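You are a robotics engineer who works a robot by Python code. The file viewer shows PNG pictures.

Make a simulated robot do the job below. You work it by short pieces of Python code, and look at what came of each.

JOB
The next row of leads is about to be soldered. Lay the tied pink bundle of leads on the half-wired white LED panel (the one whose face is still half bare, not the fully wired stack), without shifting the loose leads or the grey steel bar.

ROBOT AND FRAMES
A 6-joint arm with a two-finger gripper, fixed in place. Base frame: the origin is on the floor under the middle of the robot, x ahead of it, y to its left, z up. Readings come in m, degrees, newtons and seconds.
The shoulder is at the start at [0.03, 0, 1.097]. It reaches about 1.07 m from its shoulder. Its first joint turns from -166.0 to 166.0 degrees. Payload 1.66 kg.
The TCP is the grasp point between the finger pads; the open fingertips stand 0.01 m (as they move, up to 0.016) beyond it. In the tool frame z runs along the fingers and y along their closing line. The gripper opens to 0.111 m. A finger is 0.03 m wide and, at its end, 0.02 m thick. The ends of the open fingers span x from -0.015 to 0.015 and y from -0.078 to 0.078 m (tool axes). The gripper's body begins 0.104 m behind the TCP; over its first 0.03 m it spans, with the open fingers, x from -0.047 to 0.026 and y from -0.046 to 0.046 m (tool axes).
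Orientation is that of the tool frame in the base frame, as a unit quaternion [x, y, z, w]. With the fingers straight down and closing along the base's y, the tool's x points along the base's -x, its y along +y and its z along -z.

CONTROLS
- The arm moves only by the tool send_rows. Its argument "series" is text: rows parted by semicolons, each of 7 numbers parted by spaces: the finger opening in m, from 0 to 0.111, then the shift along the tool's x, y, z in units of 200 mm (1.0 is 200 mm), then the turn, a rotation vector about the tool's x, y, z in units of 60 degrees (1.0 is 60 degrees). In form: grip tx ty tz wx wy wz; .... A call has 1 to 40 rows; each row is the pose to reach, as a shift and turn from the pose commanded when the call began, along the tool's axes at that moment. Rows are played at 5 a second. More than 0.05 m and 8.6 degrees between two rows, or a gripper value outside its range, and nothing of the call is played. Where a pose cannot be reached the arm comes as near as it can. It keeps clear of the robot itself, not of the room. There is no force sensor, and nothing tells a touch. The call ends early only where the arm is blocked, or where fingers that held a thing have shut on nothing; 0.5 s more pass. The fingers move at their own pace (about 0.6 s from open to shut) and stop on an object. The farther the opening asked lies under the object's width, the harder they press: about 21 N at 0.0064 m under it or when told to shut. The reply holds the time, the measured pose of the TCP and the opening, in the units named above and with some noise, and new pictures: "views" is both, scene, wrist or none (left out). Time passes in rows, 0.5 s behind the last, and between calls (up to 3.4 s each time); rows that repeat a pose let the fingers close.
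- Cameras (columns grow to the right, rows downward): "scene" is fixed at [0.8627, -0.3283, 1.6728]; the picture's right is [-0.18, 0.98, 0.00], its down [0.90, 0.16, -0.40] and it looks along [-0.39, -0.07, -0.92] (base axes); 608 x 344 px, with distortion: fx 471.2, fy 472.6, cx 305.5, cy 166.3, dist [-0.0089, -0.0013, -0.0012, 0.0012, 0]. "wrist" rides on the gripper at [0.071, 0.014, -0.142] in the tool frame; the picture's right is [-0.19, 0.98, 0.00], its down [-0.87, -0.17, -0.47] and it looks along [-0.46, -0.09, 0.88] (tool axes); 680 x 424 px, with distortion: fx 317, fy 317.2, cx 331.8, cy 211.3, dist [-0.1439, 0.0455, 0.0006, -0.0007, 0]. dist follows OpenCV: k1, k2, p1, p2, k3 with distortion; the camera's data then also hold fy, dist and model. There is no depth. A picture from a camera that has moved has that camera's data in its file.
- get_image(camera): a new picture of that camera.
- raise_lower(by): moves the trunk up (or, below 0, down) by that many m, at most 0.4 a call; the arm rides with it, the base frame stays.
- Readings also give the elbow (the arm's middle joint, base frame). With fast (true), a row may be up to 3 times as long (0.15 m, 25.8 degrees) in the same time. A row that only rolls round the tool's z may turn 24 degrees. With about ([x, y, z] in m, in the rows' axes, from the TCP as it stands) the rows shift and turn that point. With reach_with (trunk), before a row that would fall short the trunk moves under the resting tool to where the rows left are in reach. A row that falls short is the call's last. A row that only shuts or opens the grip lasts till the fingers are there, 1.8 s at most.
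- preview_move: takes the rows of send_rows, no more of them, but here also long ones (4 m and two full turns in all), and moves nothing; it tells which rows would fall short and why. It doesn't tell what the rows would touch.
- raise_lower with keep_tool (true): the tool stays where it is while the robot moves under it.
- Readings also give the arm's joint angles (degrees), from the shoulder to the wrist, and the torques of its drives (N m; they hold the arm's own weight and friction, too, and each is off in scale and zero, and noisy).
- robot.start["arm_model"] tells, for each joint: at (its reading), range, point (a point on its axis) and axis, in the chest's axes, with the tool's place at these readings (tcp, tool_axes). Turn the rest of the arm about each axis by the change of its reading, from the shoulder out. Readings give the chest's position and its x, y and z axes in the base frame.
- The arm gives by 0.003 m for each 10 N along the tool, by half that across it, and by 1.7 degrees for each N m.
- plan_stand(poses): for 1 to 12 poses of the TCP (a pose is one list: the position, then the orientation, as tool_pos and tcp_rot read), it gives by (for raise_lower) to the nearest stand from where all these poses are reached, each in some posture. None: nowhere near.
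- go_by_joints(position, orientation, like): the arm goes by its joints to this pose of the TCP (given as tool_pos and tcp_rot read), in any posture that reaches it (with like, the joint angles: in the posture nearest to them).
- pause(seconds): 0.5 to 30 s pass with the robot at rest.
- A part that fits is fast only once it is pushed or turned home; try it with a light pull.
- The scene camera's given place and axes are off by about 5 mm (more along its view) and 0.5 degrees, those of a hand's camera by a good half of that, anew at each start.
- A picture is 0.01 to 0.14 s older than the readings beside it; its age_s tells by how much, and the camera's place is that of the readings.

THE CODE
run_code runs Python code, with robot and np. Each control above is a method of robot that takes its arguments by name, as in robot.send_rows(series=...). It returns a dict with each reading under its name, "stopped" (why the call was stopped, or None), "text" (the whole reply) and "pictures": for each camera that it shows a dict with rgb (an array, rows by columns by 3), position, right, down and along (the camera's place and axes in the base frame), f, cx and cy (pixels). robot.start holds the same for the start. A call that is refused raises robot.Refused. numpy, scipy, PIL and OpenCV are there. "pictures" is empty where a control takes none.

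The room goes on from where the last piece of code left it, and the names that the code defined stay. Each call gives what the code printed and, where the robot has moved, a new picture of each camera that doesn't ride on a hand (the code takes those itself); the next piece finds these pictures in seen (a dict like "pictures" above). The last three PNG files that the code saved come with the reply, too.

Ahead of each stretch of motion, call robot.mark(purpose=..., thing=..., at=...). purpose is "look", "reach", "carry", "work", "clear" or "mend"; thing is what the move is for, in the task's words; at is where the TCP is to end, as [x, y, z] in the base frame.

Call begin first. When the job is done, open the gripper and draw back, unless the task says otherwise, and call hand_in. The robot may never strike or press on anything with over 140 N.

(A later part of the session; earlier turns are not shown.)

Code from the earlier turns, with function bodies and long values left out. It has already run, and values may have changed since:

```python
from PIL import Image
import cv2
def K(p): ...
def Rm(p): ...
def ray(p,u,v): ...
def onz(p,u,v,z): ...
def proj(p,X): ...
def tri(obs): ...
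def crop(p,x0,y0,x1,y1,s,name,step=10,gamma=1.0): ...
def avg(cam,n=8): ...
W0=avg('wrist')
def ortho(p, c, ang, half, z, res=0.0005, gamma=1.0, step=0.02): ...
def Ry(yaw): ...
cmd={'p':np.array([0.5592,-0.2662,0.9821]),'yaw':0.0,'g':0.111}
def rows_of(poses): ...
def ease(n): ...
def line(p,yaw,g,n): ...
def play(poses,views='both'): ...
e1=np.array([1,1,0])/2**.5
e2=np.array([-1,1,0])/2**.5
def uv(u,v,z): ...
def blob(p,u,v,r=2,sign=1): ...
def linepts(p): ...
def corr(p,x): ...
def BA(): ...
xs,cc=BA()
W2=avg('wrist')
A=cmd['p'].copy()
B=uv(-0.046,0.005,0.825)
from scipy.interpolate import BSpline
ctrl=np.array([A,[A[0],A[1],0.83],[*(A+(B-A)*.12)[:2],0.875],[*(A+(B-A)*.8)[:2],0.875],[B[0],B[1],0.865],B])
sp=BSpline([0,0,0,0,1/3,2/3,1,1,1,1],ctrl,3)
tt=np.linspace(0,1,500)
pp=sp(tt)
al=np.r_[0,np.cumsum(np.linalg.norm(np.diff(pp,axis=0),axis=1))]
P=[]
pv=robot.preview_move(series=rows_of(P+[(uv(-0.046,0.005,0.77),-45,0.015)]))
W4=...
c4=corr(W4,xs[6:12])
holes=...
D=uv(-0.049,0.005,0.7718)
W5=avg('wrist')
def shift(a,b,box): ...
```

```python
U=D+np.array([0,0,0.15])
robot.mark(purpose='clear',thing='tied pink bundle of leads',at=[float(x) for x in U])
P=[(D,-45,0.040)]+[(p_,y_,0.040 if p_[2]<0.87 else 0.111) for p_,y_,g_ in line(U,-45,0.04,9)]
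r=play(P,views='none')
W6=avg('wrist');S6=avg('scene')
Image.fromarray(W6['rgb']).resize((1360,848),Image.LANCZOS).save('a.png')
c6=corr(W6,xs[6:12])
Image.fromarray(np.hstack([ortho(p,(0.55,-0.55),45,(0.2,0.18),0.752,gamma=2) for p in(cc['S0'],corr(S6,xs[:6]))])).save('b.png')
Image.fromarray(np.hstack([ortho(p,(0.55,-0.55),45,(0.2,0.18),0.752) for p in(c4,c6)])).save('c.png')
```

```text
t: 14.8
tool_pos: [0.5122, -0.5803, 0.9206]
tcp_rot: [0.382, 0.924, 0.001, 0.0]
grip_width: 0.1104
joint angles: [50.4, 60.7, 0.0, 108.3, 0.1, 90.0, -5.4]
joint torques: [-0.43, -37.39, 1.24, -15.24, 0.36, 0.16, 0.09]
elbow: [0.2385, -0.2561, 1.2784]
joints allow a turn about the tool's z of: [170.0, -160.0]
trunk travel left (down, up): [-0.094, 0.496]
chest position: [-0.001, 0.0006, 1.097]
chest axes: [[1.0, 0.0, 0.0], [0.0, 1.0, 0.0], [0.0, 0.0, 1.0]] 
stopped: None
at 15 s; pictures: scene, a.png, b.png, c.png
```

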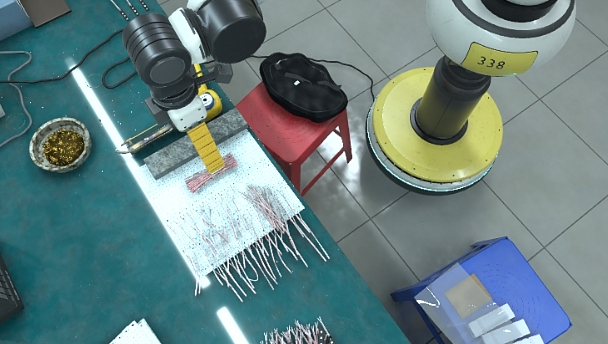

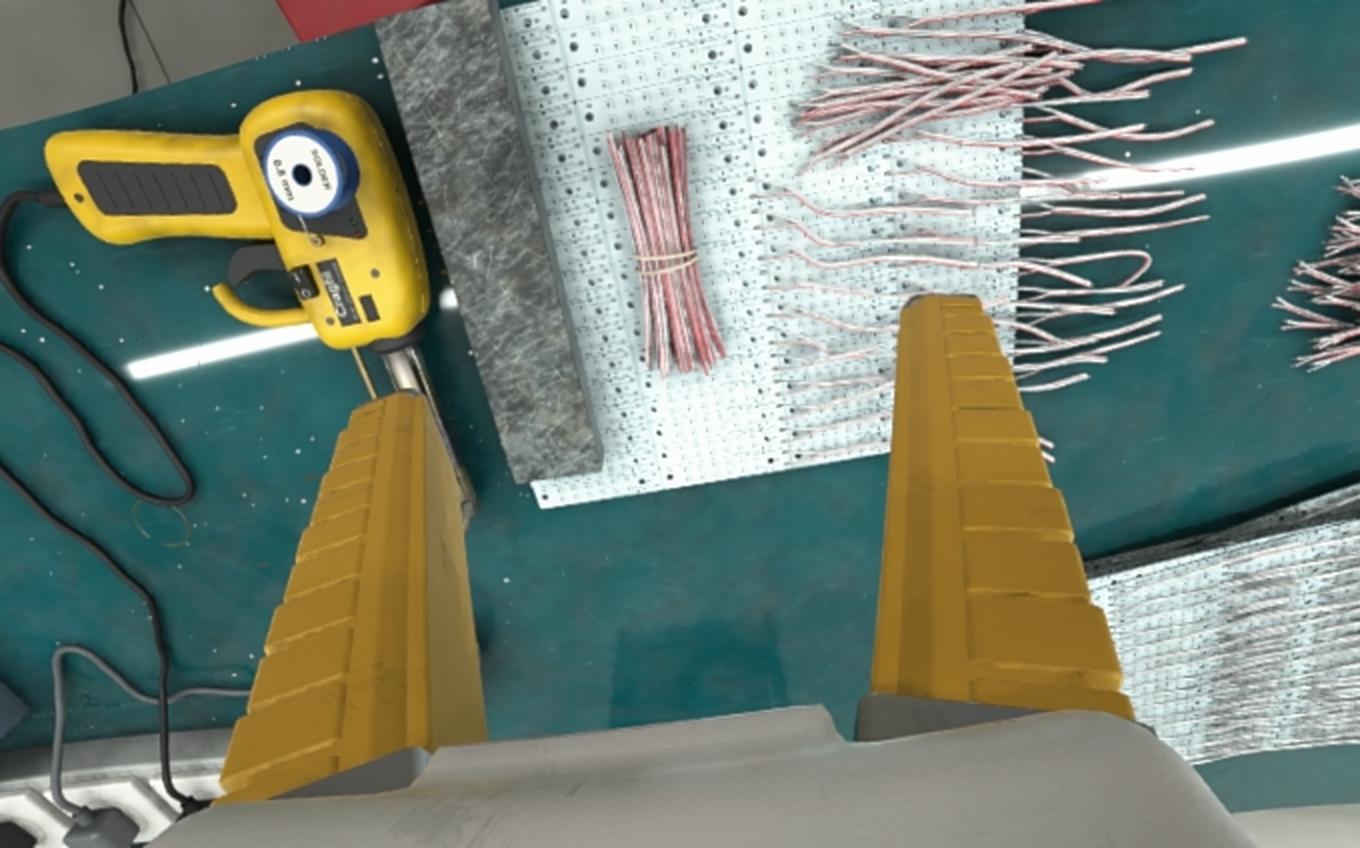

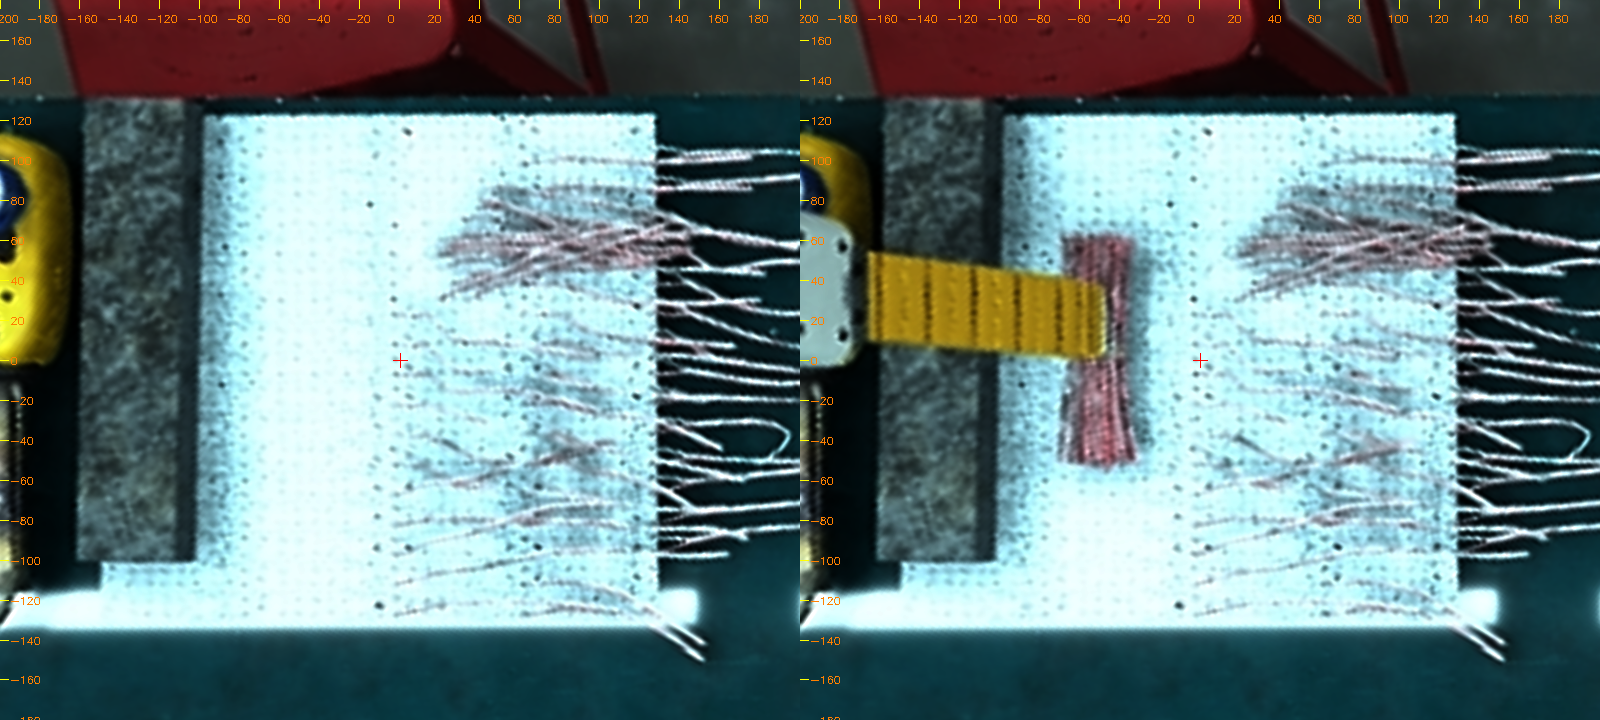

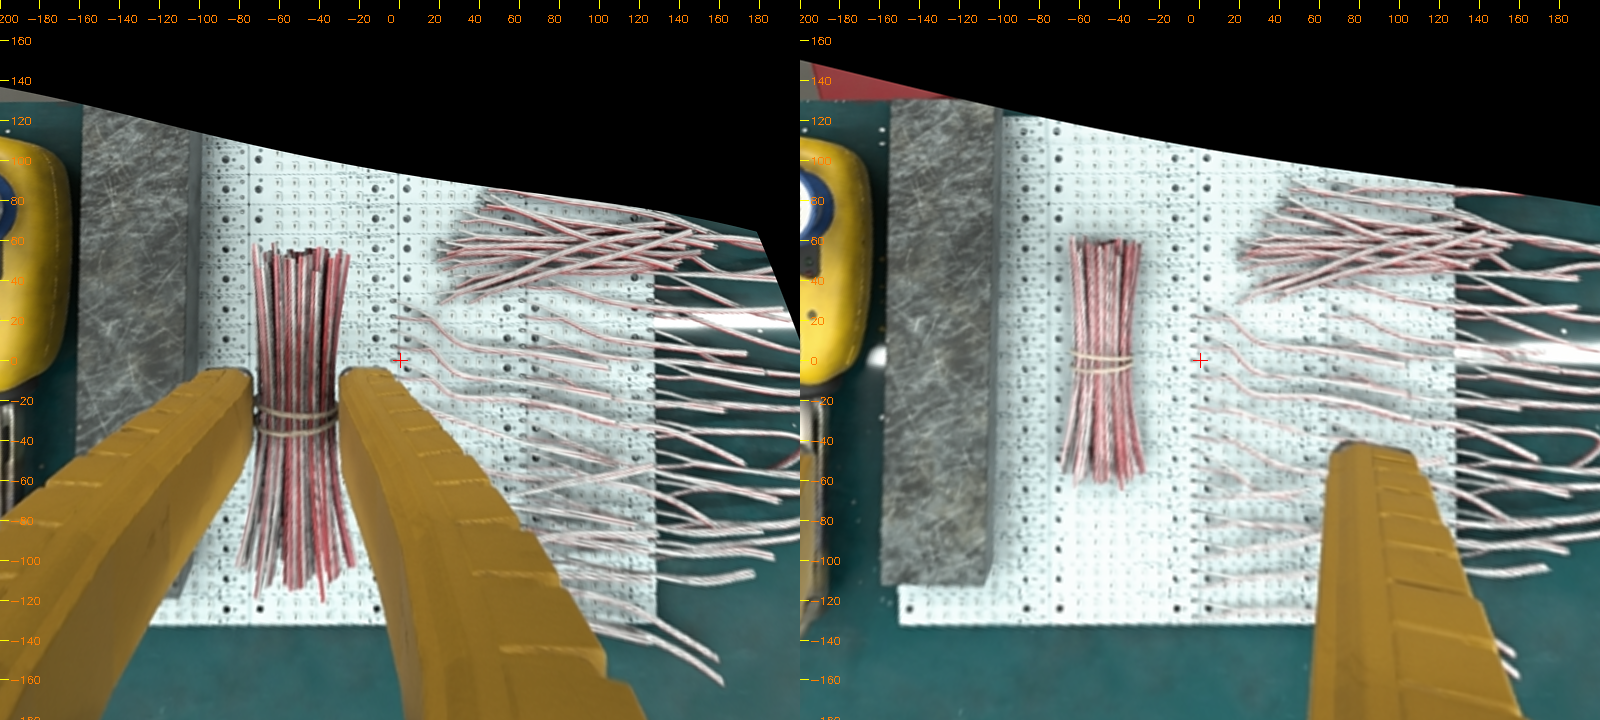

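Request:
hand_in()

```text
Handed in.
```

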